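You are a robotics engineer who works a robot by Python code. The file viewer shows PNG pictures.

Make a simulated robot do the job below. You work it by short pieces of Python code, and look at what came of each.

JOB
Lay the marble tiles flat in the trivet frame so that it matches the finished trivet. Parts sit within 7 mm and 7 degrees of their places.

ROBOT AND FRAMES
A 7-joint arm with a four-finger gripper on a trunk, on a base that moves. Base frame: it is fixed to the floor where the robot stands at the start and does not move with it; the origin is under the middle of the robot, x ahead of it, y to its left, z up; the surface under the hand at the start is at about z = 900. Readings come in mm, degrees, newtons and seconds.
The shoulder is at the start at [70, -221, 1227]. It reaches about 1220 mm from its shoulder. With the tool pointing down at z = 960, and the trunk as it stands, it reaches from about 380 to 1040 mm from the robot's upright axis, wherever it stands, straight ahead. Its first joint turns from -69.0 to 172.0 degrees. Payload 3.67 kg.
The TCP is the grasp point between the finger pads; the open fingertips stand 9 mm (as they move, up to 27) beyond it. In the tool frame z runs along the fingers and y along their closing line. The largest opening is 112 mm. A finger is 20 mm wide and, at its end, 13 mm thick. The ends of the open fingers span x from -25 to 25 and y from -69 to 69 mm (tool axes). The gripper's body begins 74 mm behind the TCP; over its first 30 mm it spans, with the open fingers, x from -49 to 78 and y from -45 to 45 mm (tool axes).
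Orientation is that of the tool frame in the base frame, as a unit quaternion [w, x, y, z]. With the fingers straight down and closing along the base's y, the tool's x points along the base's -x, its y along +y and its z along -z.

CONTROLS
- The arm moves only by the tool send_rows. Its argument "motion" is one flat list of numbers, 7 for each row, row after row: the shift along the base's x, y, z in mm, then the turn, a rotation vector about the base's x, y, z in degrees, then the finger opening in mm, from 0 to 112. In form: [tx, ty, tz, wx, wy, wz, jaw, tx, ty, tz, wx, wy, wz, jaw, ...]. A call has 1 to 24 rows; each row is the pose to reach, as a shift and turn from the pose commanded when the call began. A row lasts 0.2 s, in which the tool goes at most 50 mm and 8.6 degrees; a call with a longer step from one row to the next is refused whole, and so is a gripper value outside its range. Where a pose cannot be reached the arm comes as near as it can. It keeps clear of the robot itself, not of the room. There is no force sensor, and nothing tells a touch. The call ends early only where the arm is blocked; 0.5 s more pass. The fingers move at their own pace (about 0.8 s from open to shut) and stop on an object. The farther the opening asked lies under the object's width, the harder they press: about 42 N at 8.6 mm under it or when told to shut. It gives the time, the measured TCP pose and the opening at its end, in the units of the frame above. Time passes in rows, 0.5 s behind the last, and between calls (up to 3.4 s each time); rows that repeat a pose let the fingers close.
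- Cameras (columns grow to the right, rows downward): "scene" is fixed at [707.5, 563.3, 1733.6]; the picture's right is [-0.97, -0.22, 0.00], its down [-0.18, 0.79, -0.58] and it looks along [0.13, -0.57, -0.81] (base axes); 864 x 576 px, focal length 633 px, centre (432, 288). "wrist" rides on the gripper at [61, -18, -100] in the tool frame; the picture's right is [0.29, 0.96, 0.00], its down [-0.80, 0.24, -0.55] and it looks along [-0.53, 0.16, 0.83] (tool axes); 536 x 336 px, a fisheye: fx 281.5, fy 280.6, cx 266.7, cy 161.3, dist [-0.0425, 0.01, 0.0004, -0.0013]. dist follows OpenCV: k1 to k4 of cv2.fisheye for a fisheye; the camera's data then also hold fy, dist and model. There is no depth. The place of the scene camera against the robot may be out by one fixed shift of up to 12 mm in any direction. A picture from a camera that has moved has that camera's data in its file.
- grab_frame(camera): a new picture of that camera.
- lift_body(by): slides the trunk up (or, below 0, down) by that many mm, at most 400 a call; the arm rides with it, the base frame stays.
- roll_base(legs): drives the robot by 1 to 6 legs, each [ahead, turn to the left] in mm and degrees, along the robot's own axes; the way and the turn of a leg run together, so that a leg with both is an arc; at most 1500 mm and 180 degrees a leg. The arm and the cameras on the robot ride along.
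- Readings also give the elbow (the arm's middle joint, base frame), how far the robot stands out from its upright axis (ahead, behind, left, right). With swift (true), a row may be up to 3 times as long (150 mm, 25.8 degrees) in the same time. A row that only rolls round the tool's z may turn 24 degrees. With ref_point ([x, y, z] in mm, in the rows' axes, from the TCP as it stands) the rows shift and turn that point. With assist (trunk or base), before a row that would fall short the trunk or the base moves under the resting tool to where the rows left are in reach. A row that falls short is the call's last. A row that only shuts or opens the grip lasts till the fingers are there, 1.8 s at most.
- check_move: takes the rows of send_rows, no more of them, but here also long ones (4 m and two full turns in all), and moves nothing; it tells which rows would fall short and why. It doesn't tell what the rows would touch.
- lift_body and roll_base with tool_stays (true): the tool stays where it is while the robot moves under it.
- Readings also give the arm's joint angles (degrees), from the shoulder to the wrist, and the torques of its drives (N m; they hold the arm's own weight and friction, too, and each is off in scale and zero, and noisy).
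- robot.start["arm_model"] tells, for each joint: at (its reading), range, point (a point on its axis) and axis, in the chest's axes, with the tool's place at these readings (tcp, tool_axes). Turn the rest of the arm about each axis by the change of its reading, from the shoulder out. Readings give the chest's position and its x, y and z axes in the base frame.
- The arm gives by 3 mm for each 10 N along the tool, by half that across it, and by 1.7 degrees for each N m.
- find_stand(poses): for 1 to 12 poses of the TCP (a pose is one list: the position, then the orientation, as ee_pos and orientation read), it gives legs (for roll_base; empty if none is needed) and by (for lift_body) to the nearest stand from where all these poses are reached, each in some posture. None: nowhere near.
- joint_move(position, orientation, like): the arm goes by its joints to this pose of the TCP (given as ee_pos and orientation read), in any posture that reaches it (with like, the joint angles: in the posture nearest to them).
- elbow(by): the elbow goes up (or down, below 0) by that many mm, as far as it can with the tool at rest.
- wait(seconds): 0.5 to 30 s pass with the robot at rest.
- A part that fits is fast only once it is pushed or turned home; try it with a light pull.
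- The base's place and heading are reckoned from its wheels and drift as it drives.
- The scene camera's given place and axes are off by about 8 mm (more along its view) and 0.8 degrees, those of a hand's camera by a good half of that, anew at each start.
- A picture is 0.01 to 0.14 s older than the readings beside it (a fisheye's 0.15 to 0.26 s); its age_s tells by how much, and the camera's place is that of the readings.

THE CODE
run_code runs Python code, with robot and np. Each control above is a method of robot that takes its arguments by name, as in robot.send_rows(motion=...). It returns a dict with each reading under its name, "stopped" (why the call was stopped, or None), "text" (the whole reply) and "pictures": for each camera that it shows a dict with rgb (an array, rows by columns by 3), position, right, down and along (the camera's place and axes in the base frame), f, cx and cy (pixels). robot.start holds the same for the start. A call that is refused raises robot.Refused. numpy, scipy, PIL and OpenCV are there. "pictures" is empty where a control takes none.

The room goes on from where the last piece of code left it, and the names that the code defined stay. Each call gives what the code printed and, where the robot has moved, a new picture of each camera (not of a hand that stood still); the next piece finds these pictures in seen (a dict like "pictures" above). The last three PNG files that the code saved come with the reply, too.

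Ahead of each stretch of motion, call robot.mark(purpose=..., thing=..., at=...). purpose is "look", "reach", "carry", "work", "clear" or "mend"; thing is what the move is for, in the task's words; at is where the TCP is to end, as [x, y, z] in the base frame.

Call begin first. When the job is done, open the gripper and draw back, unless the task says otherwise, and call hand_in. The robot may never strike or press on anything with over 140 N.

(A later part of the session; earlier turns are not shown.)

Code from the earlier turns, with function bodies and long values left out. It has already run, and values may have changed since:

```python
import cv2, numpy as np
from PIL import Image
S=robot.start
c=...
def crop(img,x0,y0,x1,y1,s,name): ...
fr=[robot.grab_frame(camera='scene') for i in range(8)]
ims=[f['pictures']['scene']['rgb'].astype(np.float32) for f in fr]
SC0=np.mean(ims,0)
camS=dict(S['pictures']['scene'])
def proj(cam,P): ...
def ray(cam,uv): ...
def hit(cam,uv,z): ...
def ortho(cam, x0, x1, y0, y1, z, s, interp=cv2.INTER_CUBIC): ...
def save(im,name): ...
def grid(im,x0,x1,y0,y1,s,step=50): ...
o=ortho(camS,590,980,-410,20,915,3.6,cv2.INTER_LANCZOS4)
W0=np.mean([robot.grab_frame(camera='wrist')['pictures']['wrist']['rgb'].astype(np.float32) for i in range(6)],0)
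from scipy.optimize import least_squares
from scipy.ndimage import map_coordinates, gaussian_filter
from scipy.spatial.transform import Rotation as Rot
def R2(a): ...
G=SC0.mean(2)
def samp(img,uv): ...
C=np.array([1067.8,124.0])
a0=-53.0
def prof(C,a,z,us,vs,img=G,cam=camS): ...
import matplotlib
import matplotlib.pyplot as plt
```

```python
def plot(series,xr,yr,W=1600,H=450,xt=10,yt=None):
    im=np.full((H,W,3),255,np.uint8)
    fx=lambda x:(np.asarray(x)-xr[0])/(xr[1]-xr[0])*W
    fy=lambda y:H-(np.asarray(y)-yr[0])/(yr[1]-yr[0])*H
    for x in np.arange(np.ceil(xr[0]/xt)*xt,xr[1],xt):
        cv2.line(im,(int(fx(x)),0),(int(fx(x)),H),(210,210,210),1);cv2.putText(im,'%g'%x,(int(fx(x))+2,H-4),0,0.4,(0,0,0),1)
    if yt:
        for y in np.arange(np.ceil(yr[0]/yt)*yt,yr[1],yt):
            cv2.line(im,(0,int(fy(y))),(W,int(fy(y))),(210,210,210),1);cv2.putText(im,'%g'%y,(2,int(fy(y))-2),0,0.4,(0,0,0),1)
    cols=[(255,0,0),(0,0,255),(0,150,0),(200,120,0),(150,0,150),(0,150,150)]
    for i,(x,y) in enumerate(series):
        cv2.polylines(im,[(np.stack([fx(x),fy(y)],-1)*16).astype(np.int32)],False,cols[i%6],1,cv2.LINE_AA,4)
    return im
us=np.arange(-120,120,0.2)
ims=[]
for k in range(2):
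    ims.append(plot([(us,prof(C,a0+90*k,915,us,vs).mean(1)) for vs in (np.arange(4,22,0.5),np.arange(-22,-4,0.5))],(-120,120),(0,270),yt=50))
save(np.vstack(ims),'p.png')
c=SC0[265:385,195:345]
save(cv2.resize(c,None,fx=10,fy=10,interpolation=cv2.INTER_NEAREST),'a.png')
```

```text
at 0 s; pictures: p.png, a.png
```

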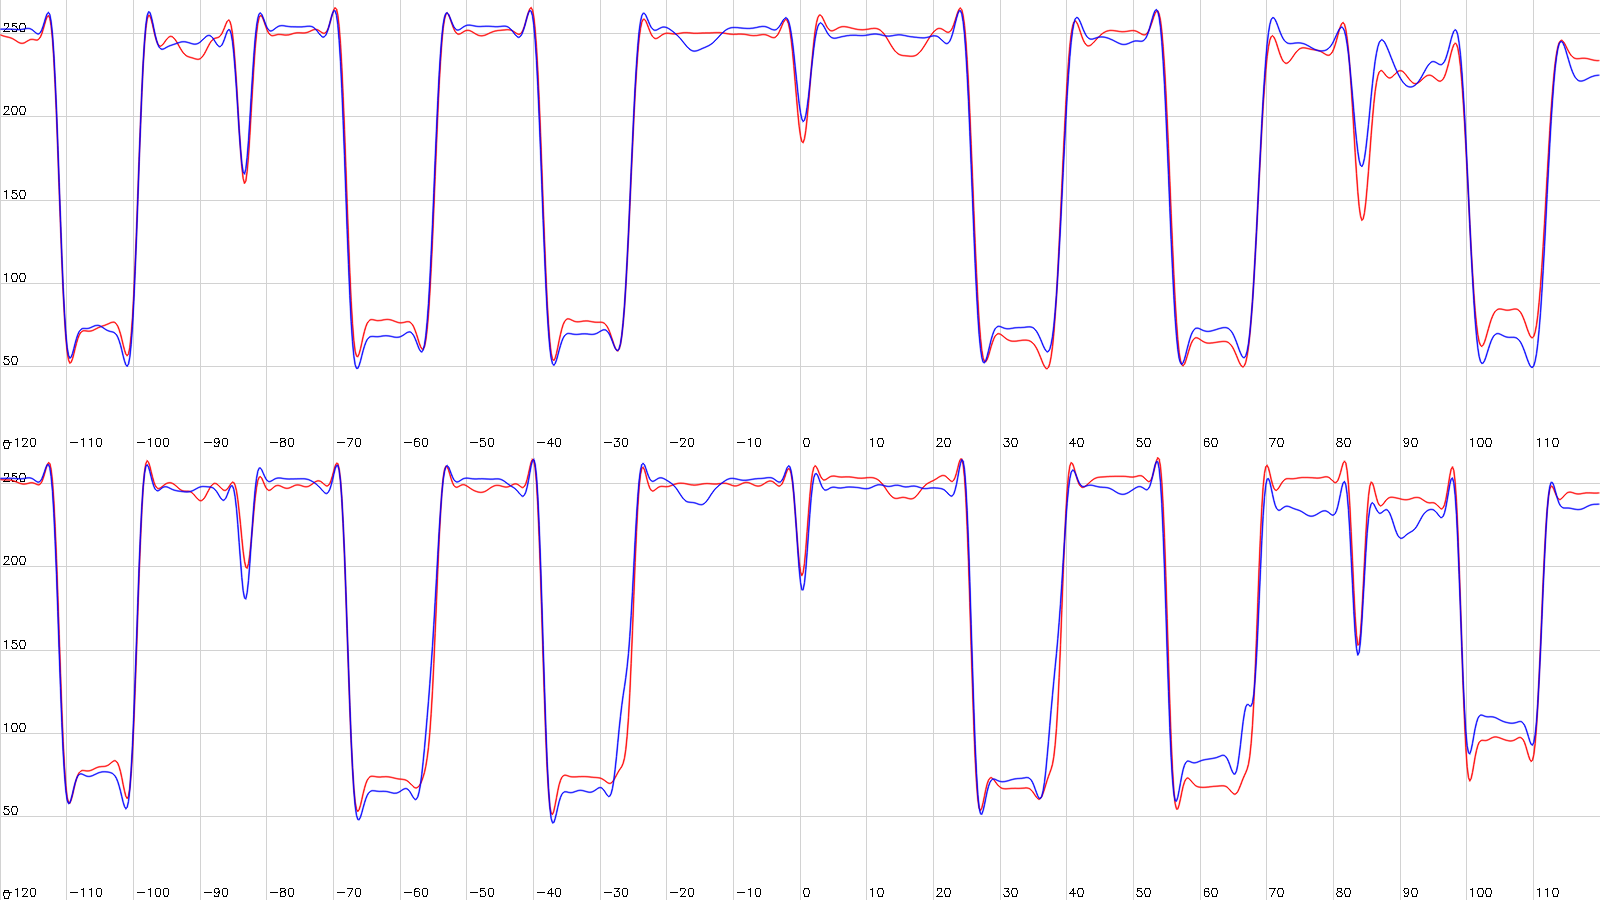

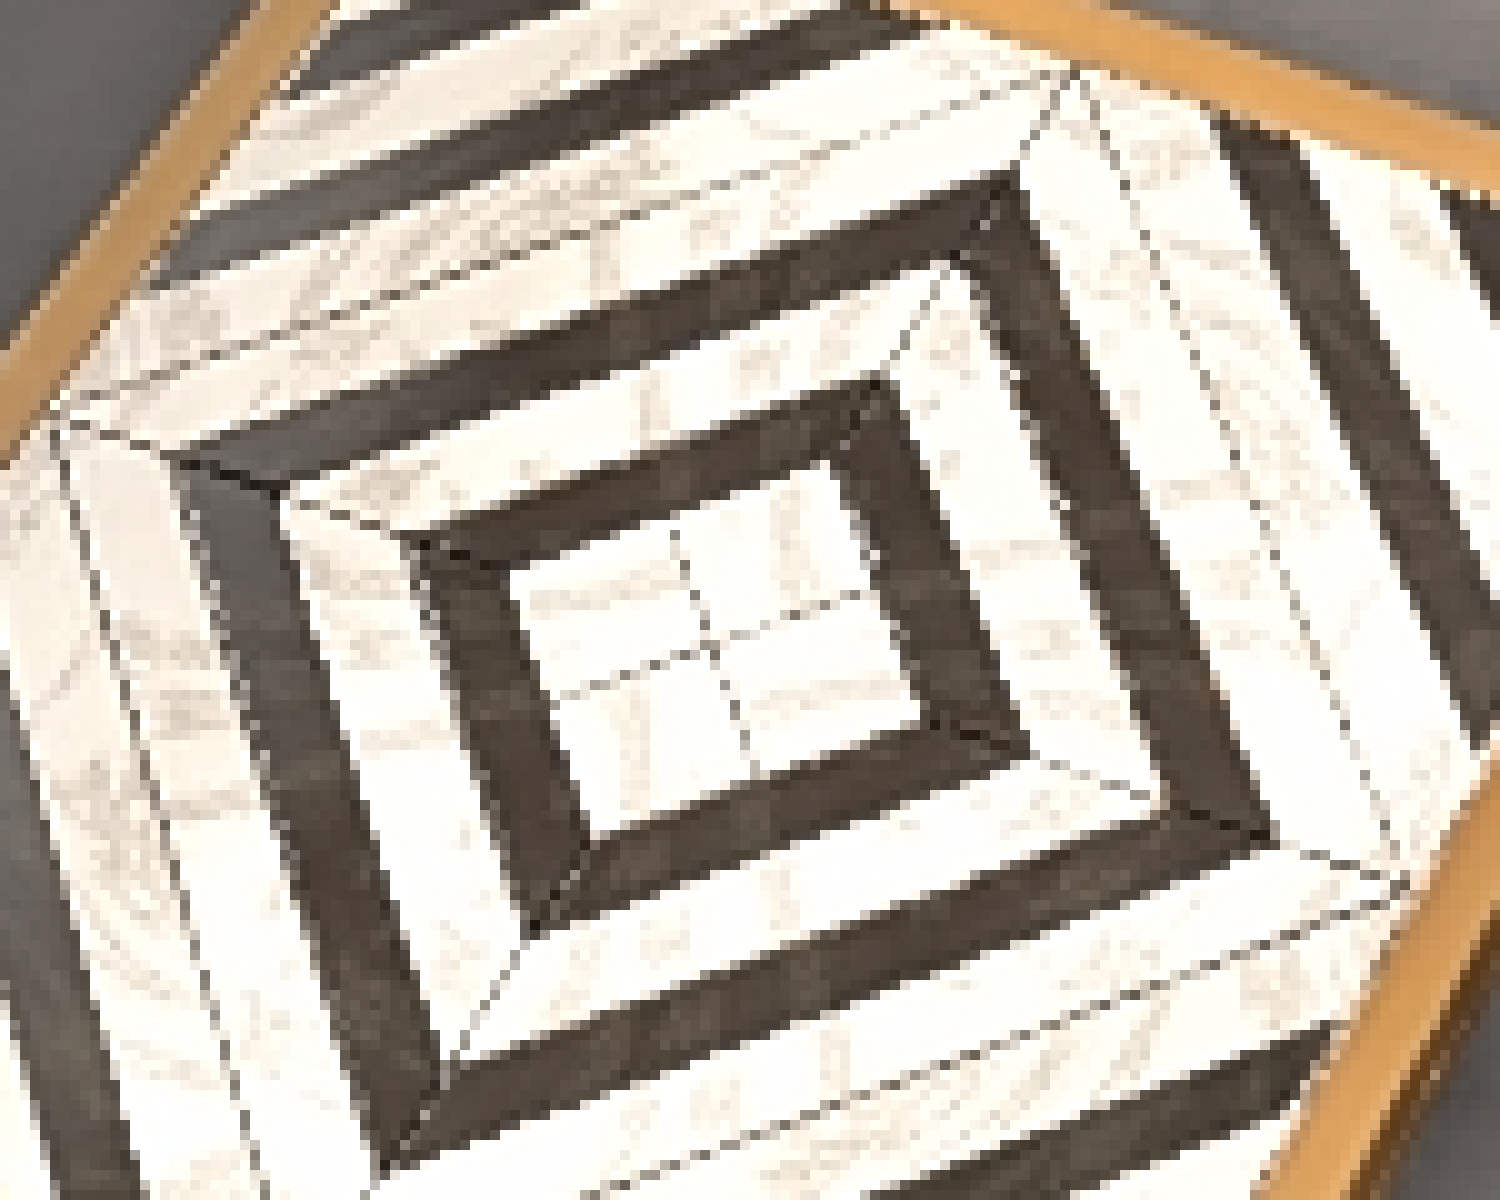

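```python
DIM={'LW':[164.,15.],'LB':[132.,12.],'MW':[106.,15.],'SB':[74.,12.],'Q':[25.,25.]}
TH=10.
def outline(kind,L=None,w=None):
    # local frame: +u = outward normal of long side, v along the tile ; CCW
    L=DIM[kind][0] if L is None else L; w=DIM[kind][1] if w is None else w
    if kind=='Q': return np.array([[w/2,-L/2],[w/2,L/2],[-w/2,L/2],[-w/2,-L/2]])
    return np.array([[w/2,-L/2],[w/2,L/2],[-w/2,L/2-w],[-w/2,-L/2+w]])
def kind_of(n): return n.rstrip('0123456789')
def prism_edges(poly,zb,zt,campos,mode='sil'):
    # returns list of (A,B,outward3d) of silhouette edges
    E=[];n=len(poly);vis=[];nrm=[]
    for i in range(n):
        a,b=poly[i],poly[(i+1)%n];d=(b-a)/np.linalg.norm(b-a);nn=np.array([d[1],-d[0]])
        nrm.append(nn);vis.append(nn@(campos[:2]-a)>0)
    for i in range(n):
        a,b=poly[i],poly[(i+1)%n];z=zb if vis[i] else zt
        E.append((np.r_[a,z],np.r_[b,z],np.r_[nrm[i],0],'bot' if vis[i] else 'top'))
        if vis[i] and mode=='all': E.append((np.r_[a,zt],np.r_[b,zt],np.r_[nrm[i],0],'int'))
    return E
def tile_poly(kind,p,L=None,w=None): return outline(kind,L,w)@R2(p[2]).T+np.asarray(p[:2])
def edge_pts(cam,A,B,N,n,m=0.1):
    t=np.linspace(m,1-m,n)[:,None];P=A+(B-A)*t
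    uv=proj(cam,P);d=proj(cam,P+(B-A)*1e-3)-uv;d/=np.linalg.norm(d,axis=1)[:,None]
    nn=np.stack([d[:,1],-d[:,0]],1);o=proj(cam,P+N*0.1)-uv
    nn*=np.sign((nn*o).sum(1))[:,None]
    return P,uv,nn,d
from scipy.ndimage import spline_filter
def prep(cam,sig=0.5):
    if 'sp' not in cam:
        cam['sp']=[spline_filter(gaussian_filter(np.asarray(cam['rgb'],np.float64)[...,c],sig),3,mode='nearest') for c in range(3)]
    return cam['sp']
def samp3(cam,uv):
    return np.stack([map_coordinates(s,[uv[...,1],uv[...,0]],order=3,mode='nearest',prefilter=False) for s in prep(cam)],-1)
def find_edge(cam,uv,nn,d,r,pol=0,wt=np.array([1,1,1])/3,along=1.0):
    s=np.arange(-r-0.2,r+0.21,0.1)
    pr=0
    for k in (-along,0,along):
        pr=pr+samp3(cam,uv[:,None,:]+nn[:,None,:]*s[None,:,None]+d[:,None,:]*k)/3
    g=np.gradient(pr,0.1,axis=1)
    g=np.linalg.norm(g,axis=2)/1.732 if pol==0 else pol*(g@wt)
    i=np.clip(np.argmax(g[:,1:-1],1)+1,1,len(s)-2);j=np.arange(len(uv))
    a,b,c=g[j,i-1],g[j,i],g[j,i+1];den=a-2*b+c
    off=s[i]+0.1*np.clip(0.5*(a-c)/np.where(np.abs(den)>1e-9,den,-1e-9),-1,1)
    ok=(b>=a)&(b>=c)
    return uv+nn*off[:,None],np.where(ok,b,0)
def px2(c,r): return np.array([1200-r/1.8,450-c/1.8])
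raw={'LW1':((237,268),(216,560),(0,-1)),'LW2':((957,28),(922,322),(0,1)),'LW3':((1160,146),(1452,112),(-1,0)),'LW4':((1502,772),(1465,1060),(0,-1)),
'LB1':((421,598),(659,638),(-1,0)),'LB2':((382,633),(346,867),(0,-1)),'LB3':((235,675),(257,910),(0,1)),'LB4':((461,931),(699,881),(-1,0)),
'MW1':((710,528),(703,722),(0,1)),'MW2':((1052,221),(1238,274),(1,0)),'MW3':((1343,320),(1535,303),(-1,0)),'MW4':((1243,383),(1425,444),(-1,0)),
'SB1':((433,747),(567,726),(1,0)),'SB2':((1043,32),(1040,166),(0,1)),'SB3':((1534,82),(1464,193),(1,1)),'SB4':((1520,586),(1470,708),(0,-1))}
T0={}
for n,(a,b,o) in raw.items():
    a,b=px2(*a),px2(*b);d=(b-a)/np.linalg.norm(b-a);nn=np.array([d[1],-d[0]]);nn*=np.sign(nn@np.array(o))
    T0[n]=np.r_[(a+b)/2-nn*DIM[kind_of(n)][1]/2,np.degrees(np.arctan2(nn[1],nn[0]))]
T0['Q1']=np.r_[px2(307,540),48];T0['Q2']=np.r_[px2(1015,359),40];T0['Q3']=np.r_[px2(1388,930),16];T0['Q4']=np.r_[px2(1371,1038),0]
def fit_tile(cam,kind,p0,zb,zt,rs=(3,2,1.2,1.0),free=False,mask=None,verbose=False,minG=4):
    x=np.r_[p0,DIM[kind],0.]
    for r in rs:
        E=prism_edges(tile_poly(kind,x[:3],x[3],x[4]),zb,zt,cam['position']);obs=[]
        for k,(A,B,N,tp) in enumerate(E):
            n=max(5,int(np.linalg.norm(proj(cam,A)-proj(cam,B))/1.5));n=min(n,60)
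            m=min(0.25,2.5/np.linalg.norm(B-A))
            P,uv,nn,d=edge_pts(cam,A,B,N,n,m)
            q,g=find_edge(cam,uv+nn*x[5],nn,d,r,pol=(1 if kind in('LB','SB') else (-1 if tp=='top' else 0)))
            ok=(g>minG)&(q[:,0]>3)&(q[:,1]>3)&(q[:,0]<cam['rgb'].shape[1]-4)&(q[:,1]<cam['rgb'].shape[0]-4)
            if mask is not None: ok&=mask(q)
            obs.append((k,A[2],np.linspace(m,1-m,n)[ok],q[ok],nn[ok]))
        def res(y):
            xx=np.r_[y[:3],y[3:5],0.] if free else np.r_[y[:3],x[3:5],y[3]]
            poly=tile_poly(kind,xx[:3],xx[3],xx[4]);out=[]
            for k,z,t,q,nn in obs:
                A=np.r_[poly[k],z];B=np.r_[poly[(k+1)%4],z]
                out.append(((proj(cam,A+(B-A)*t[:,None])-q)*nn).sum(1)+xx[5])
            out.append(1e-3*(y[:3]-p0))
            return np.concatenate(out)
        s=least_squares(res,x[:5] if free else np.r_[x[:3],x[5]],loss='soft_l1',f_scale=0.3)
        if free: x[:5]=s.x
        else: x[:3]=s.x[:3];x[5]=s.x[3]
    return x,np.sqrt(np.mean(s.fun**2)),[len(o[2]) for o in obs]
TS={}
for n,p in T0.items():
    x,e,c=fit_tile(camS,kind_of(n),p,900,910,free=True);TS[n]=x[:3];print(n,np.round(x,2),round(e,2),c)
def draw(cam,polys,s=3,box=None,col=(255,0,0)):
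    im=np.clip(cam['rgb'],0,255).astype(np.uint8)
    x0,y0,x1,y1=box if box else (0,0,im.shape[1],im.shape[0])
    im=np.ascontiguousarray(cv2.resize(im[y0:y1,x0:x1],None,fx=s,fy=s,interpolation=cv2.INTER_CUBIC))
    for P in polys:
        P=np.asarray(P);Q=np.concatenate([P[i]+(P[(i+1)%len(P)]-P[i])*np.linspace(0,1,12)[:,None] for i in range(len(P))])
        uv=(proj(cam,Q)-[x0,y0]+0.5)*s-0.5
        cv2.polylines(im,[(uv*16).astype(np.int32)],False,col,1,cv2.LINE_AA,4)
    return im
def P3(poly,z): return np.c_[poly,np.full(len(poly),z)]
save(draw(camS,[P3(tile_poly(kind_of(n),p),z) for n,p in TS.items() for z in (910,)],4,(210,95,610,515)),'a.png')
```

```text
LW1 [972.28 330.19 -94.29 159.17  11.92   0.  ] 0.08 [60, 7, 60, 8]
LW2 [1101.73  -80.48   83.92  150.41    7.5     0.  ] 0.07 [54, 5, 49, 5]
LW3 [1138.29 -275.35 -173.9   151.11   10.09    0.  ] 0.11 [38, 5, 33, 5]
LW4 [ 696.38 -365.27  -97.72  152.51   14.11    0.  ] 0.08 [53, 5, 43, 4]
LB1 [862.99 148.18 169.97 132.74  11.78   0.  ] 0.11 [55, 7, 45, 5]
LB2 [784.23 253.58 -99.04 132.6   11.78   0.  ] 0.08 [60, 7, 53, 8]
LB3 [760.28 306.28  95.2  132.38  11.86   0.  ] 0.12 [60, 8, 55, 8]
LB4 [ 702.5   127.06 -168.04  132.88   12.24    0.  ] 0.21 [55, 6, 44, 8]
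MW1 [851.97  49.58  86.98  96.12   9.52   0.  ] 0.07 [40, 5, 32, 5]
MW2 [1055.78 -189.53  -15.48   95.14    9.15    0.  ] 0.06 [29, 5, 23, 5]
MW3 [1035.18 -349.86 -175.56   95.56   12.52    0.  ] 0.2 [20, 5, 16, 5]
MW4 [ 979.65 -293.    160.46   94.61    9.21    0.  ] 0.08 [27, 5, 21, 5]
SB1 [785.24 170.96   8.22  72.97  11.44   0.  ] 0.18 [31, 7, 21, 7]
SB2 [1144.87 -132.38   90.77   72.85   11.3     0.  ] 0.12 [26, 5, 18, 6]
SB3 [1120.81 -385.38   58.5    72.04   11.03    0.  ] 0.07 [19, 5, 13, 5]
SB4 [ 842.08 -372.89 -111.89   73.18   11.52    0.  ] 0.12 [23, 5, 16, 5]
Q1 [900.7  278.3   49.61  21.22  24.39   0.  ] 0.07 [9, 12, 9, 12]
Q2 [1001.85 -115.36   43.51   17.29   24.78    0.  ] 0.06 [5, 9, 5, 9]
Q3 [ 683.78 -323.32   18.12   15.6    24.58    0.  ] 0.11 [5, 8, 5, 8]
Q4 [ 6.2254e+02 -3.1462e+02 -2.0000e-01  1.4550e+01  2.5110e+01  0.0000e+00] 0.11 [5, 9, 5, 9]
at 0 s; pictures: a.png
```

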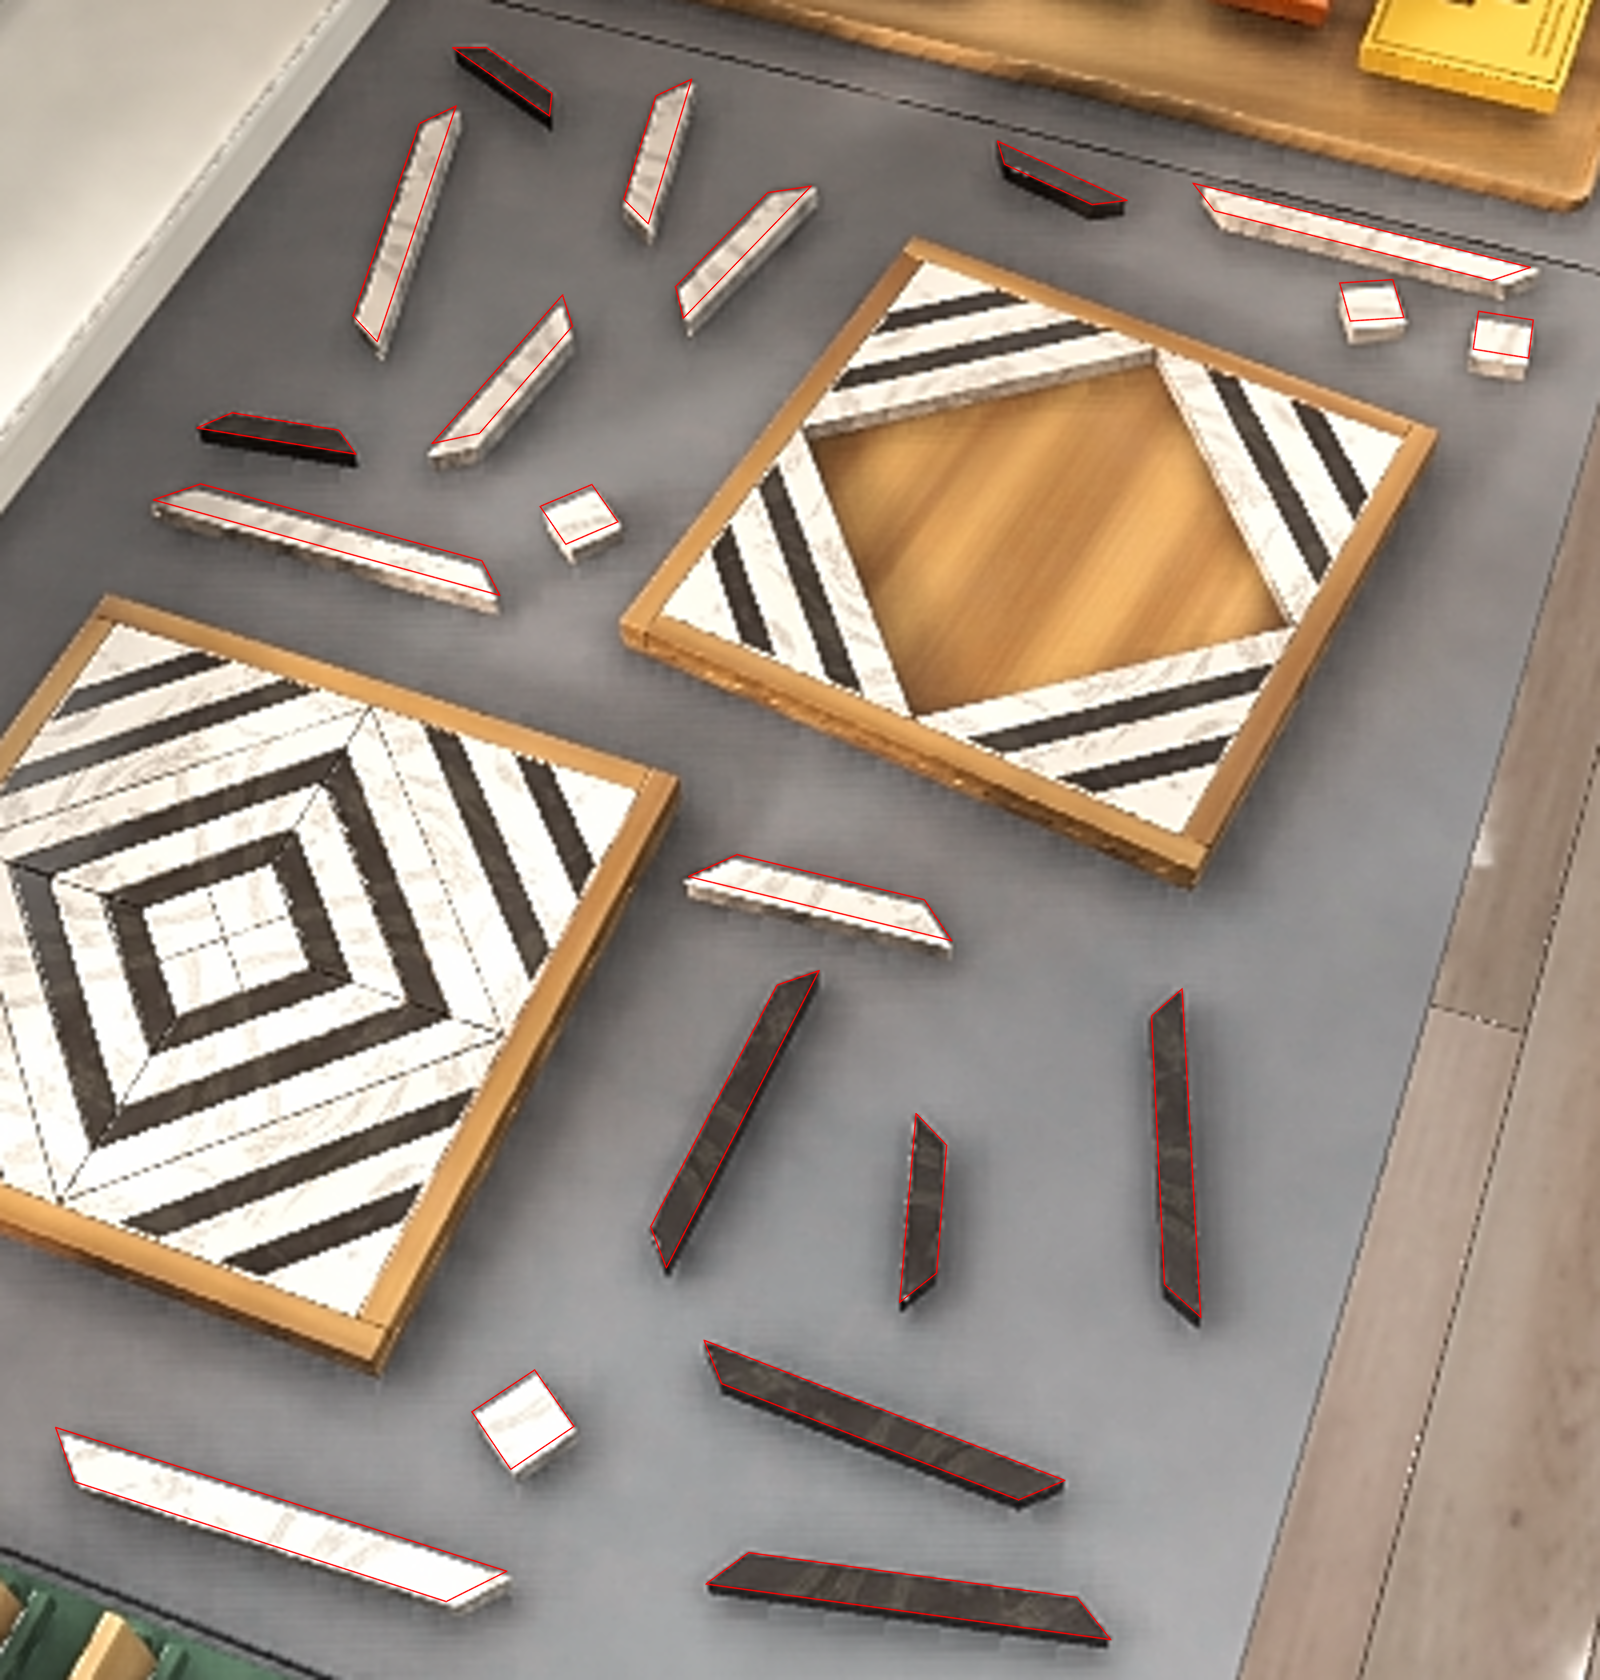

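```python
def prism_edges(poly,zb,zt,campos,mode='sil'):
    E=[];n=len(poly)
    for i in range(n):
        a,b=poly[i],poly[(i+1)%n];d=(b-a)/np.linalg.norm(b-a);nn=np.array([d[1],-d[0]])
        vis=nn@(campos[:2]-a)>0
        z=zb if vis else zt
        E.append((np.r_[a,z],np.r_[b,z],np.r_[nn,0],'bot' if (vis and zb!=zt) else 'top'))
    return E
for n,p in T0.items():
    k=kind_of(n)
    x,e,c=fit_tile(camS,k,p,900 if k in('LB','SB') else 909.5,909.5,free=True,rs=(2,1.5,1,1));TS[n]=x[:3];print(n,np.round(x,2),round(e,2),c)
def quat(psi):
    r=Rot.from_euler('z',psi,degrees=True)*Rot.from_quat([0,1,0,0])
    q=r.as_quat();return [q[3],q[0],q[1],q[2]]
ex=['LW1','LW2','LW3','SB2','SB3','Q4','LB3']
for zz in (930,):
    poses=[[TS[n][0],TS[n][1],z]+quat(((TS[n][2]+90)+90)%180-90) for n in ex for z in (930,)]+[[TS[n][0],TS[n][1],1000]+quat(((TS[n][2]+90)+90)%180-90) for n in ('SB3','LW3','LW1','SB2')]
    r=robot.find_stand(poses=[[float(v) for v in p] for p in poses]);print(r)
```

```text
LW1 [970.01 331.47 -94.29 164.29  14.42   0.  ] 0.09 [60, 9, 60, 10]
LW2 [1102.36  -77.33   83.9   164.84   14.63    0.  ] 0.07 [60, 6, 49, 8]
LW3 [1136.27 -273.27 -173.92  164.64   14.13    0.  ] 0.16 [40, 6, 34, 5]
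LW4 [ 691.32 -364.88  -97.63  166.34   14.68    0.  ] 0.1 [59, 4, 49, 6]
LB1 [863.03 148.02 169.98 133.24  11.92   0.  ] 0.12 [55, 7, 45, 6]
LB2 [784.22 253.48 -99.03 132.97  11.96   0.  ] 0.08 [60, 7, 53, 8]
LB3 [760.3  306.2   95.2  132.76  12.03   0.  ] 0.12 [60, 9, 55, 8]
LB4 [ 702.49  126.94 -168.04  133.24   12.3     0.  ] 0.21 [55, 6, 44, 8]
MW1 [852.33  52.28  86.98 108.51  15.55   0.  ] 0.08 [46, 8, 32, 9]
MW2 [1054.76 -182.55  -15.58  108.7    15.58    0.  ] 0.08 [33, 8, 24, 5]
MW3 [1033.6  -346.65 -175.55  109.13   15.5     0.  ] 0.18 [24, 6, 18, 5]
MW4 [ 977.03 -291.72  160.47  109.04   15.67    0.  ] 0.09 [31, 7, 22, 5]
SB1 [785.27 170.85   8.21  73.25  11.46   0.  ] 0.18 [31, 7, 21, 7]
SB2 [1145.11 -132.6    90.76   73.65   11.73    0.  ] 0.12 [26, 5, 18, 6]
SB3 [1121.1  -385.77   58.49   72.89   11.38    0.  ] 0.07 [19, 5, 13, 5]
SB4 [ 842.02 -373.13 -111.91   74.17   12.01    0.  ] 0.12 [23, 5, 16, 5]
Q1 [899.63 279.7   49.32  25.08  25.28   0.  ] 0.12 [11, 12, 11, 12]
Q2 [1000.11 -111.92   43.05   25.48   27.46    0.  ] 0.19 [7, 10, 7, 10]
Q3 [ 683.59 -318.71   17.99   25.31   27.73    0.  ] 0.27 [6, 9, 6, 9]
Q4 [ 622.95 -309.94   -1.06   24.99   25.64    0.  ] 0.12 [6, 9, 6, 9]
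{'stopped': None, 'text': 'legs: [[0.0, 26.6], [335.4, 0.0], [0.0, -26.6]]\nby: 100.0', 'legs': [[0.0, 26.6], [335.4, 0.0], [0.0, -26.6]], 'by': 100.0, 'pictures': {}}
at 0 s; pictures: scene, wrist
```

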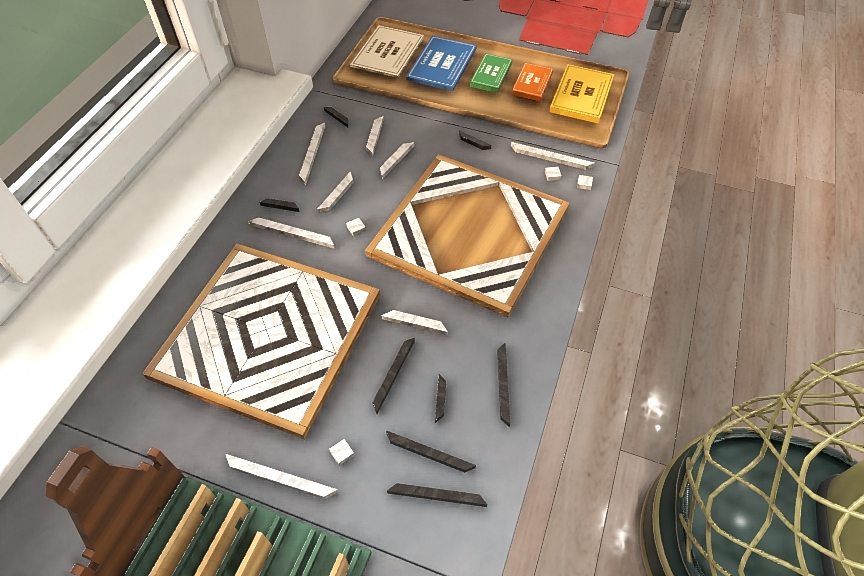

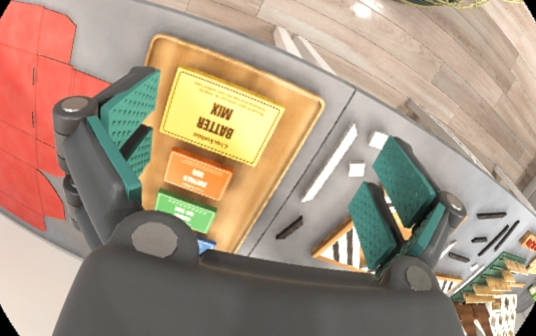

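```python
def psi_opts(n):
    a=(TS[n][2]+90+90)%180-90
    return a
def chk(p,psi,sh=(0,0,0)):
    d=np.array(p)-np.array(sh)-np.array(S['ee_pos'])
    r=robot.check_move(motion=[float(v) for v in [d[0],d[1],0,0,0,psi,30,d[0],d[1],d[2],0,0,psi,30]])
    return r['text']
for sh in [(180,0,0),(220,0,0),(220,0,-100)]:
    print('--- stand',sh)
    for n in ['LW1','LW2','LW3','SB2','SB3','Q4','LB3','LB4']:
        print(n,round(psi_opts(n)),chk([TS[n][0],TS[n][1],930],psi_opts(n),sh)[:260].replace('\n',' | '))
```

```text
--- stand (180, 0, 0)
LW1 -4 every row is in reach
LW2 -6 every row is in reach
LW3 -84 every row is in reach
SB2 1 every row is in reach
SB3 -32 every row is in reach
Q4 89 would fall short: row 1 (row 1: the arm would meet the robot's body; short by 3.0 mm and 1.0 degrees; another posture of the arm reaches the last pose; with assist the robot looks for a place from which the rows are in reach)
LB3 5 every row is in reach
LB4 -78 every row is in reach
--- stand (220, 0, 0)
LW1 -4 every row is in reach
LW2 -6 every row is in reach
LW3 -84 every row is in reach
SB2 1 every row is in reach
SB3 -32 every row is in reach
Q4 89 would fall short: row 1, 2 (row 1: the arm would meet the robot's body; short by 33.0 mm and 13.0 degrees; the last pose is in reach with the trunk moved by 100.0 mm; with assist the robot looks for a place from which the rows are in reach)
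LB3 5 every row is in reach
LB4 -78 would fall short: row 1 (row 1: the arm would meet the robot's body; short by 95.0 mm and 12.0 degrees; another posture of the arm reaches the last pose; with assist the robot looks for a place from which the rows are in reach)
--- stand (220, 0, -100)
LW1 -4 every row is in reach
LW2 -6 every row is in reach
LW3 -84 every row is in reach
SB2 1 every row is in reach
SB3 -32 every row is in reach
Q4 89 would fall short: row 1, 2 (row 1: the arm would meet the robot's body; short by 33.0 mm and 13.0 degrees; the last pose is in reach with the trunk moved by -150.0 mm; with assist the robot looks for a place from which the rows are in reach)
LB3 5 every row is in reach
LB4 -78 would fall short: row 1 (row 1: the arm would meet the robot's body; short by 95.0 mm and 12.0 degrees; another posture of the arm reaches the last pose; with assist the robot looks for a place from which the rows are in reach)
at 0 s; pictures: scene, wrist
```

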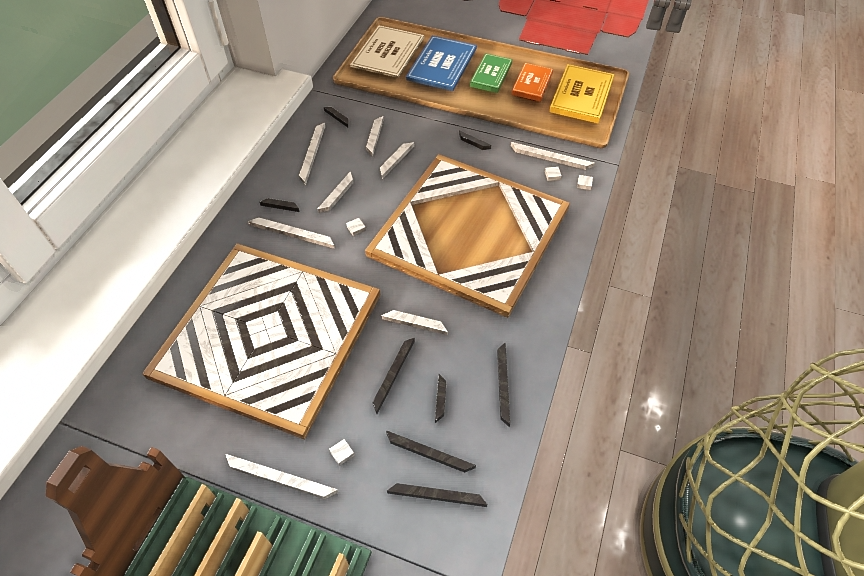

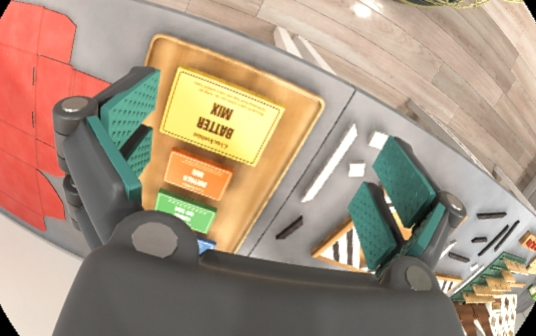

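```python
def chk(p,psi,sh=(0,0,0)):
    e=np.array(S['ee_pos']);d=np.array(p)-np.array(sh)-e;m=np.array([805,-155,990])-np.array(sh)-e
    r=robot.check_move(motion=[float(v) for v in [m[0],m[1],m[2],0,0,0,30,d[0],d[1],1000-e[2],0,0,psi,30,d[0],d[1],d[2],0,0,psi,30]])
    return r['text']
for sh in [(120,0,0),(140,0,0),(160,0,0)]:
    print('--- stand',sh)
    for n in ['LW1','LW2','LW3','SB2','SB3','MW3','Q4','LB3','LB4']:
        print(n,round(psi_opts(n)),chk([TS[n][0],TS[n][1],930],psi_opts(n),sh)[:160].replace('\n',' | '))
for psi in (29,-61,119,-151): print(psi,chk([750,-130,935],psi,(160,0,0))[:200])
```

```text
--- stand (120, 0, 0)
LW1 -4 every row is in reach
LW2 -6 every row is in reach
LW3 -84 every row is in reach
SB2 1 every row is in reach
SB3 -32 every row is in reach
MW3 -86 every row is in reach
Q4 89 every row is in reach
LB3 5 every row is in reach
LB4 -78 would fall short: row 2 (row 2: the arm would meet the robot's body; short by 129.0 mm and 33.0 degrees; another posture of the arm reaches the last pose; with 
--- stand (140, 0, 0)
LW1 -4 every row is in reach
LW2 -6 every row is in reach
LW3 -84 every row is in reach
SB2 1 every row is in reach
SB3 -32 every row is in reach
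MW3 -86 every row is in reach
Q4 89 every row is in reach
LB3 5 every row is in reach
LB4 -78 would fall short: row 2 (row 2: the arm would meet the robot's body; short by 141.0 mm and 36.0 degrees; another posture of the arm reaches the last pose; with 
--- stand (160, 0, 0)
LW1 -4 every row is in reach
LW2 -6 every row is in reach
LW3 -84 every row is in reach
SB2 1 every row is in reach
SB3 -32 every row is in reach
MW3 -86 every row is in reach
Q4 89 every row is in reach
LB3 5 every row is in reach
LB4 -78 would fall short: row 2 (row 2: the arm would meet the robot's body; short by 141.0 mm and 36.0 degrees; another posture of the arm reaches the last pose; with 
29 every row is in reach
-61 every row is in reach
119 every row is in reach
-151 every row is in reach
at 0 s; pictures: scene, wrist
```

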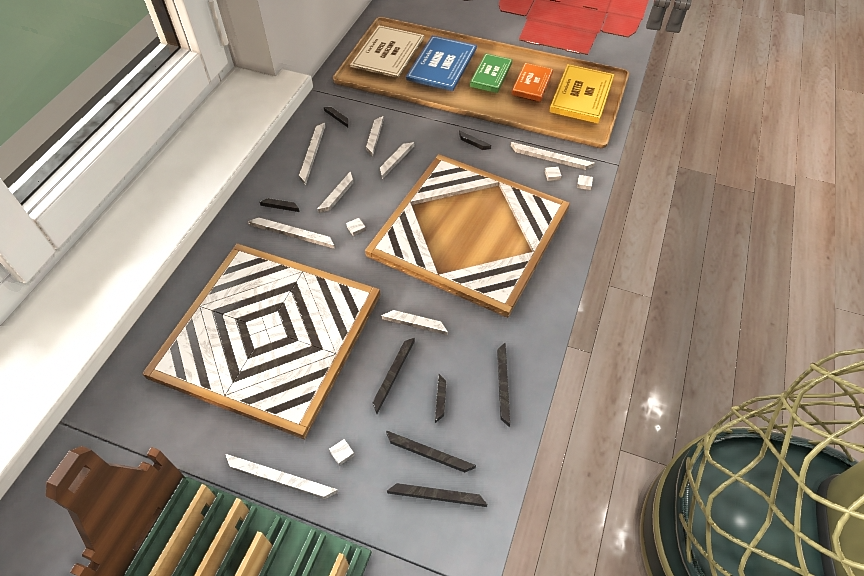

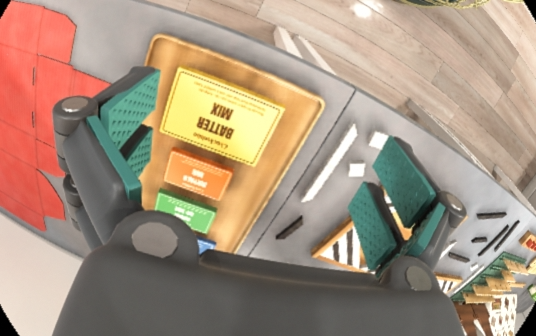

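```python
def arc(a,t):
    t=np.radians(t)
    return (a,0.) if abs(t)<1e-6 else (a*np.sin(t)/t,a*(1-np.cos(t))/t)
def chk2(p,psi,a,t,zh=1000):
    b=np.array(arc(a,t));f=lambda q:np.r_[R2(-t)@(np.array(q[:2])-b),q[2]]
    e=np.array(S['ee_pos']);d=f(p)-e;m=f([805,-155,990])-e;psi=psi-t
    r=robot.check_move(motion=[float(v) for v in [m[0],m[1],m[2],0,0,-t,30,d[0],d[1],zh-e[2],0,0,psi,30,d[0],d[1],d[2],0,0,psi,30]])
    return r['text']
for a,t in [(140,0),(140,10),(130,20)]:
    print('--- stand',a,t)
    for n in TS:
        for ps in (psi_opts(n),psi_opts(n)-180*np.sign(psi_opts(n))):
            tx=chk2([TS[n][0],TS[n][1],930],ps,a,t)
            if 'every' not in tx: print(n,round(ps),tx[18:110].replace('\n',' | '))
```

```text
--- stand 140 0
LB1 -100 row 2 (row 2: the arm would meet the robot's body; short by 155.0 mm and 50.0 degrees; anoth
LB3 -175 row 2, 3 (row 2: the arm would meet the robot's body; short by 309.0 mm and 116.0 degrees; a
LB4 -78 row 2 (row 2: the arm would meet the robot's body; short by 141.0 mm and 36.0 degrees; anoth
SB1 -82 row 2 (row 2: the arm would meet the robot's body; short by 164.0 mm and 41.0 degrees; anoth
--- stand 140 10
LB1 -100 row 2 (row 2: the arm would meet the robot's body; short by 76.0 mm and 25.0 degrees; anothe
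LB3 -175 row 2, 3 (row 2: the arm would meet the robot's body; short by 272.0 mm and 103.0 degrees; a
LB4 -78 row 2 (row 2: the arm would meet the robot's body; short by 70.0 mm and 19.0 degrees; anothe
SB1 -82 row 2 (row 2: the arm would meet the robot's body; short by 99.0 mm and 24.0 degrees; anothe
--- stand 130 20
LB3 -175 row 2, 3 (row 2: the arm would meet the robot's body; short by 206.0 mm and 78.0 degrees; an
LB4 -78 row 2 (row 2: the arm would meet the robot's body; short by 8.0 mm and 2.0 degrees; another 
SB1 -82 row 2 (row 2: the arm would meet the robot's body; short by 34.0 mm and 8.0 degrees; another
at 0 s; pictures: scene, wrist
```

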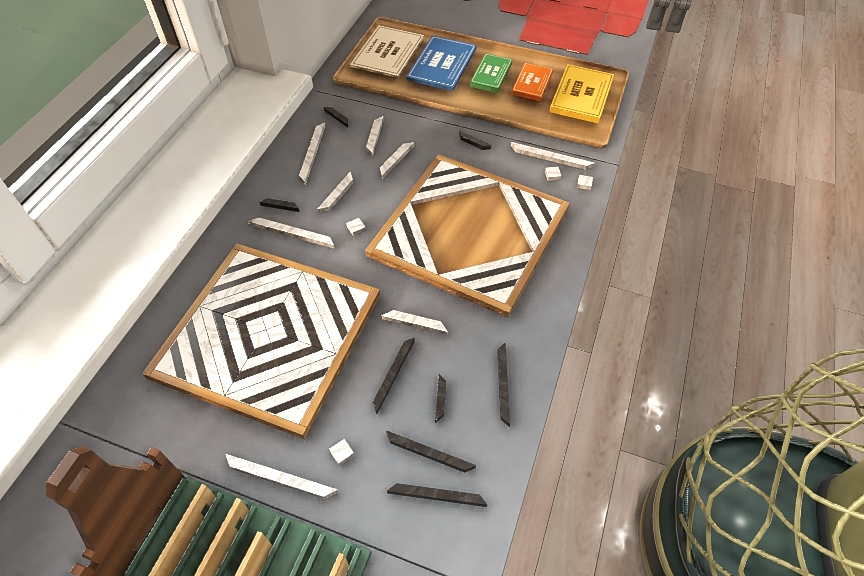

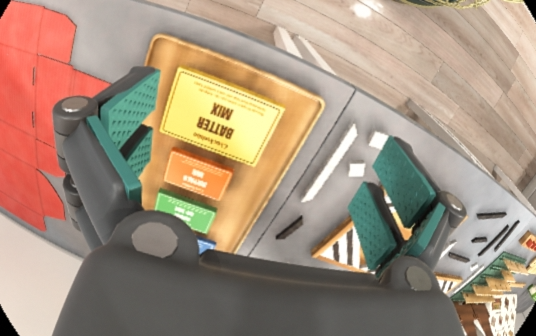

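```python
LOG=[]
def rd(r):
    q=r['orientation'];Rm=Rot.from_quat([q[1],q[2],q[3],q[0]]).as_matrix()
    return np.array(r['ee_pos']),Rm
def psi_of(Rm): return np.degrees(np.arctan2(-Rm[1,0],-Rm[0,0]))
def show(r):
    p,Rm=rd(r)
    print('t',r['t'],'pos',p,'psi %.2f'%psi_of(Rm),'tilt',np.round(np.degrees(Rm[:2,2]),2),'w',r['gripper_width'],'stop',r['stopped'],'J',r['joint angles'],'tq',r['joint torques'],'chest',r['chest position'])
def snap(cam='wrist',n=4):
    fs=[robot.grab_frame(camera=cam)['pictures'][cam] for i in range(n)]
    c=dict(fs[-1]);c['rgb']=np.mean([f['rgb'].astype(np.float32) for f in fs],0);return c
V={}
V['w0']=dict(S['pictures']['wrist']);V['w0']['rgb']=W0;V['w0']['r']=S
robot.mark(purpose='reach',thing='long white marble tile',at=[691,-365,930])
r=robot.roll_base(legs=[[140,10]]);show(r);print(r['text'])
V['w1']=snap();V['w1']['r']=r
V['s1']=snap('scene')
print({k:v for k,v in V['w1'].items() if k not in('rgb','r')});print({k:v for k,v in V['s1'].items() if k not in('rgb','r')})
save(cv2.resize(V['w1']['rgb'],None,fx=3,fy=3,interpolation=cv2.INTER_CUBIC),'w.png')
```

```text
t 1.9 pos [ 772.3 -363.1 1139.6] psi 9.98 tilt [ 0.01 -0.11] w 111.8 stop None J [162.3, 9.5, -26.2, 119.8, -0.6, -40.3, -27.3] tq [25.73, -12.18, -0.21, -13.41, -0.3, 0.13, 0.3] chest [141.4, 11.8, 1225.9]
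t: 1.9
ee_pos: [772.3, -363.1, 1139.6]
orientation: [0.0, -0.087, 0.996, -0.001]
gripper_width: 111.8
joint angles: [162.3, 9.5, -26.2, 119.8, -0.6, -40.3, -27.3]
joint torques: [25.73, -12.18, -0.21, -13.41, -0.3, 0.13, 0.3]
elbow: [447.7, -264.0, 1706.2]
trunk travel left (down, up): [-675.0, 165.0]
robot x, y, heading: [142.6, 11.4, 10.1]
stands out: [625.0, 280.0, 300.0, 557.0]
chest position: [141.4, 11.8, 1225.9]
chest axes: [[0.9849, 0.173, 0.0008], [-0.173, 0.9849, 0.0005], [-0.0007, -0.0006, 1.0]]
{'position': array([ 714.9, -391.5, 1239.3]), 'right': array([-4.494e-01,  8.933e-01,  3.000e-04]), 'down': array([0.7434, 0.3737, 0.5547]), 'along': array([ 0.4954,  0.2495, -0.832 ]), 'f': 281.5, 'cx': 266.7, 'cy': 161.3, 'fy': 280.6, 'dist': array([-0.0425,  0.01  ,  0.0004, -0.0013]), 'model': 'fisheye', 'age_s': 0.186}
{'position': array([ 707.5,  563.3, 1733.6]), 'right': array([-0.9744, -0.2248,  0.    ]), 'down': array([-0.1828,  0.7923, -0.582 ]), 'along': array([ 0.1308, -0.5671, -0.8132]), 'f': 633.1, 'cx': 432.0, 'cy': 288.0, 'age_s': 0.09}
at 2 s; pictures: scene, wrist, w.png
```

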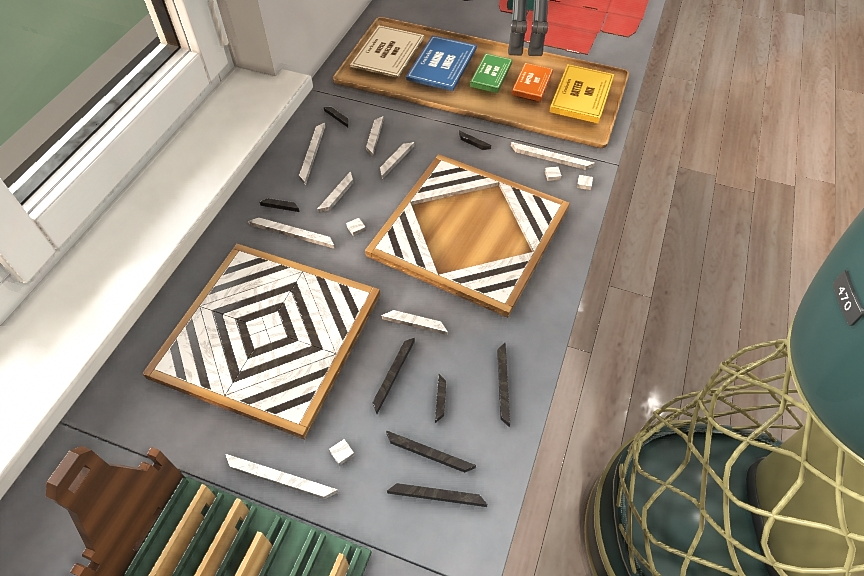

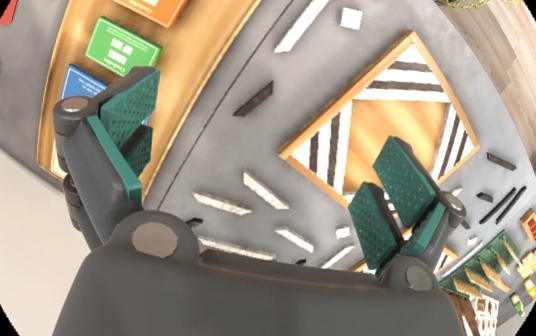

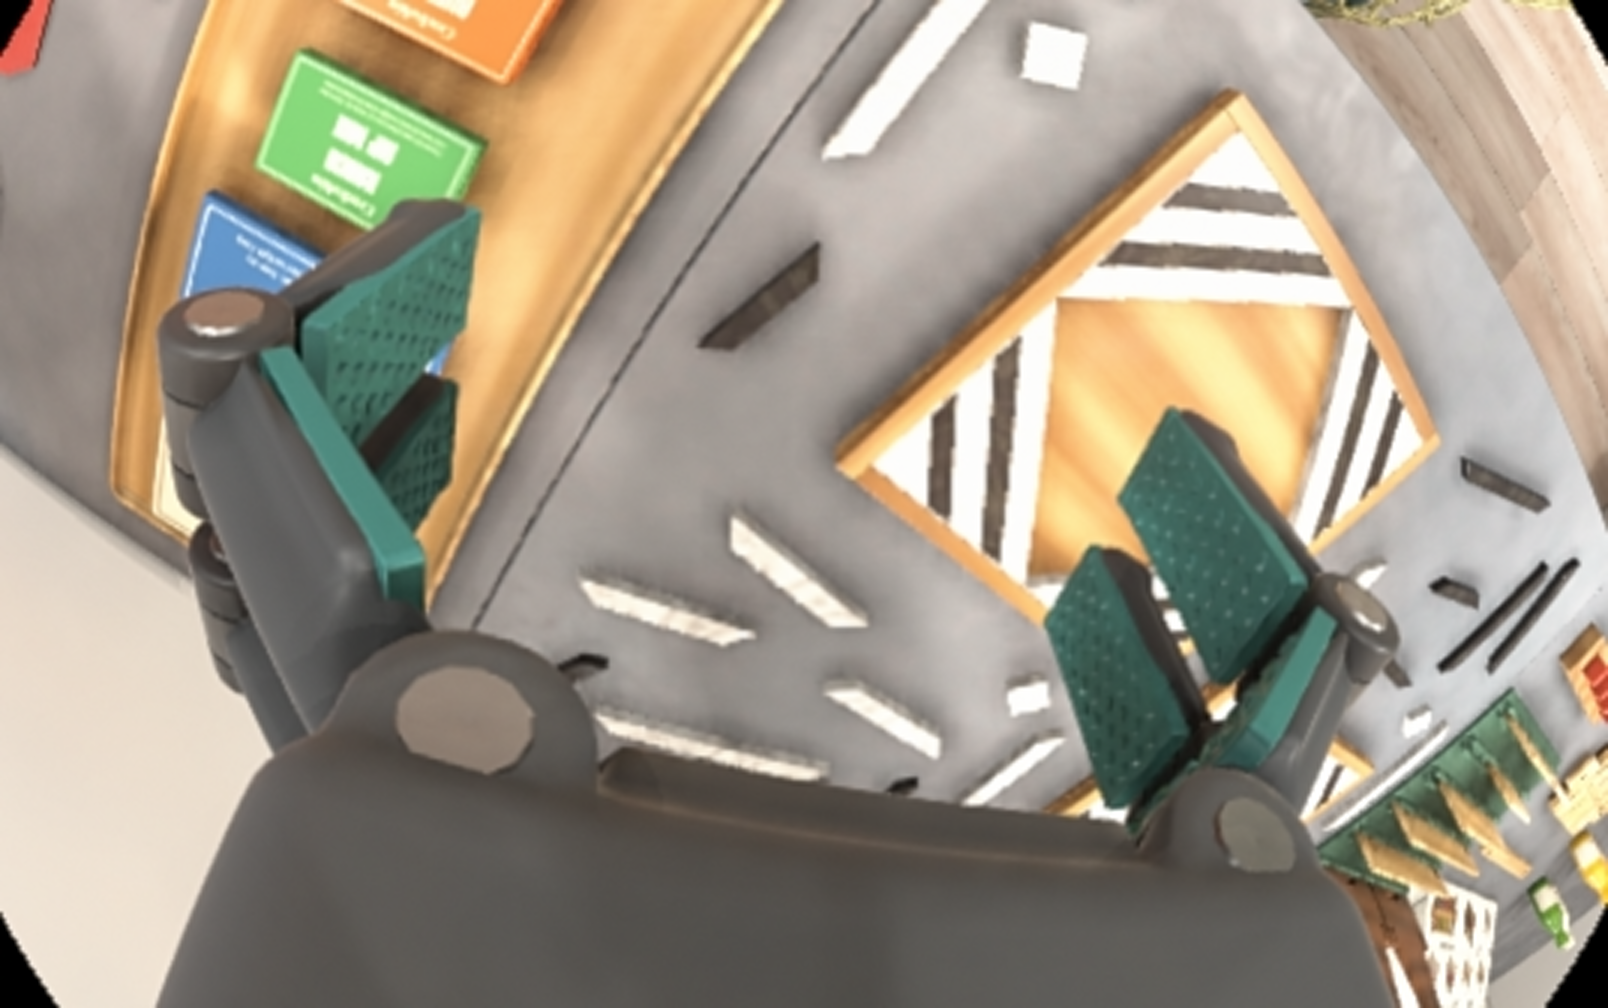

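```python
for k in ('w0','w1'):
    o=ortho(V[k],590,1100,-420,20,910,2.2)
    V[k]['o']=o
def opoly(im,poly,x1,y1,s,col=(255,0,0)):
    pts=np.stack([(y1-poly[:,1])*s-.5,(x1-poly[:,0])*s-.5],1)
    cv2.polylines(im,[(pts*16).astype(np.int32)],True,col,1,cv2.LINE_AA,4)
# frame model : params h (pocket half), b1a,b1b,b2a,b2b (stripe edges), D (inner |u|+|v|), Do (outer)
FD=dict(h=83.8,b1a=99.4,b1b=111.6,b2a=128.,b2b=140.2,D=167.6,Do=186.)
def frame_edges(fp,FD,zt):
    E=[]
    for k in range(4):
        Rk=R2(fp[2]+90*k);f=lambda u,v:np.r_[Rk@np.array([u,v])+fp[:2],zt];n=np.r_[Rk[:,0],0]
        for key,pol in (('b1a',-1),('b1b',1),('b2a',-1),('b2b',1)):
            u=FD[key];l=FD['D']-u-4
            E.append((f(u,-l),f(u,l),n,pol,key,k))
        u=FD['h'];E.append((f(u,-78),f(u,78),n,1,'h',k))
    return E
def fit_frame(cam,fp,zt,FD=FD,free=(),rs=(3,1.5,1),mask=None):
    fp=np.array(fp,float);FD=dict(FD)
    for r in rs:
        obs=[]
        for i,(A,B,N,pol,key,k) in enumerate(frame_edges(fp,FD,zt)):
            if key=='h' and 'h' not in free: continue
            n=int(np.linalg.norm(B-A)/2);P,uv,nn,d=edge_pts(cam,A,B,N,n,0.01)
            q,g=find_edge(cam,uv,nn,d,r,pol,wt=np.array([0,0,1.]))
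            ok=g>15
            if mask is not None: ok&=mask(q)
            obs.append((i,np.linspace(.01,.99,n)[ok],q[ok],nn[ok]))
        def res(y):
            F=dict(FD);F.update(dict(zip(free,y[3:])));E=frame_edges(y[:3],F,zt)
            return np.concatenate([((proj(cam,E[i][0]+(E[i][1]-E[i][0])*t[:,None])-q)*nn).sum(1) for i,t,q,nn in obs])
        s=least_squares(res,np.r_[fp,[FD[k] for k in free]],loss='soft_l1',f_scale=0.3)
        fp=s.x[:3];FD.update(dict(zip(free,s.x[3:])))
    return fp,FD,np.sqrt(np.mean(s.fun**2))
for zt in (915,918,921):
    print(zt,fit_frame(camS,[803,-150,29.5],zt,free=('b1a','b1b','b2a','b2b','h')))
    print(zt,fit_frame(camS,[1067.8,124,37],zt,free=('b1a','b1b','b2a','b2b')))
ims=[]
for k in ('w0','w1'):
    im=grid(V[k]['o'],590,1100,-420,20,2.2)
    for n,p in TS.items(): opoly(im,tile_poly(kind_of(n),p),1100,20,2.2)
    ims.append(im)
save(np.hstack(ims),'a.png')
```

```text
915 (array([ 805.50305788, -151.05739121,   29.77404498]), {'h': np.float64(83.92899323920436), 'b1a': np.float64(99.57489995008399), 'b1b': np.float64(111.36562780042424), 'b2a': np.float64(128.35806559441627), 'b2b': np.float64(140.05370725119286), 'D': 167.6, 'Do': 186.0}, np.float64(0.16212663431798557))
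915 (array([1067.87163897,  123.64150095,   36.97186127]), {'h': 83.8, 'b1a': np.float64(99.43533646616415), 'b1b': np.float64(111.3506381618118), 'b2a': np.float64(128.16037340384807), 'b2b': np.float64(140.08781014981352), 'D': 167.6, 'Do': 186.0}, np.float64(0.15793501104341767))
918 (array([ 805.14392304, -148.44078706,   29.77369258]), {'h': np.float64(83.62193545461918), 'b1a': np.float64(99.20855723605192), 'b1b': np.float64(110.95590196945024), 'b2a': np.float64(127.88481665647029), 'b2b': np.float64(139.53496399898424), 'D': 167.6, 'Do': 186.0}, np.float64(0.16225498667723945))
918 (array([1066.55241443,  125.25296   ,   36.97431051]), {'h': 83.8, 'b1a': np.float64(99.06935488149902), 'b1b': np.float64(110.94052090606442), 'b2a': np.float64(127.69036196377414), 'b2b': np.float64(139.57445505209017), 'D': 167.6, 'Do': 186.0}, np.float64(0.1579251777870908))
921 (array([ 804.78429982, -145.82388545,   29.77383189]), {'h': np.float64(83.31448364219114), 'b1a': np.float64(98.84109352539379), 'b1b': np.float64(110.54529566360894), 'b2a': np.float64(127.41087240672886), 'b2b': np.float64(139.0140209265427), 'D': 167.6, 'Do': 186.0}, np.float64(0.162813295037065))
921 (array([1065.23237369,  126.86475646,   36.97779898]), {'h': 83.8, 'b1a': np.float64(98.70321958090358), 'b1b': np.float64(110.52977108986917), 'b2a': np.float64(127.21837464069522), 'b2b': np.float64(139.05791628682513), 'D': 167.6, 'Do': 186.0}, np.float64(0.1583657560398287))
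at 2 s; pictures: a.png
```

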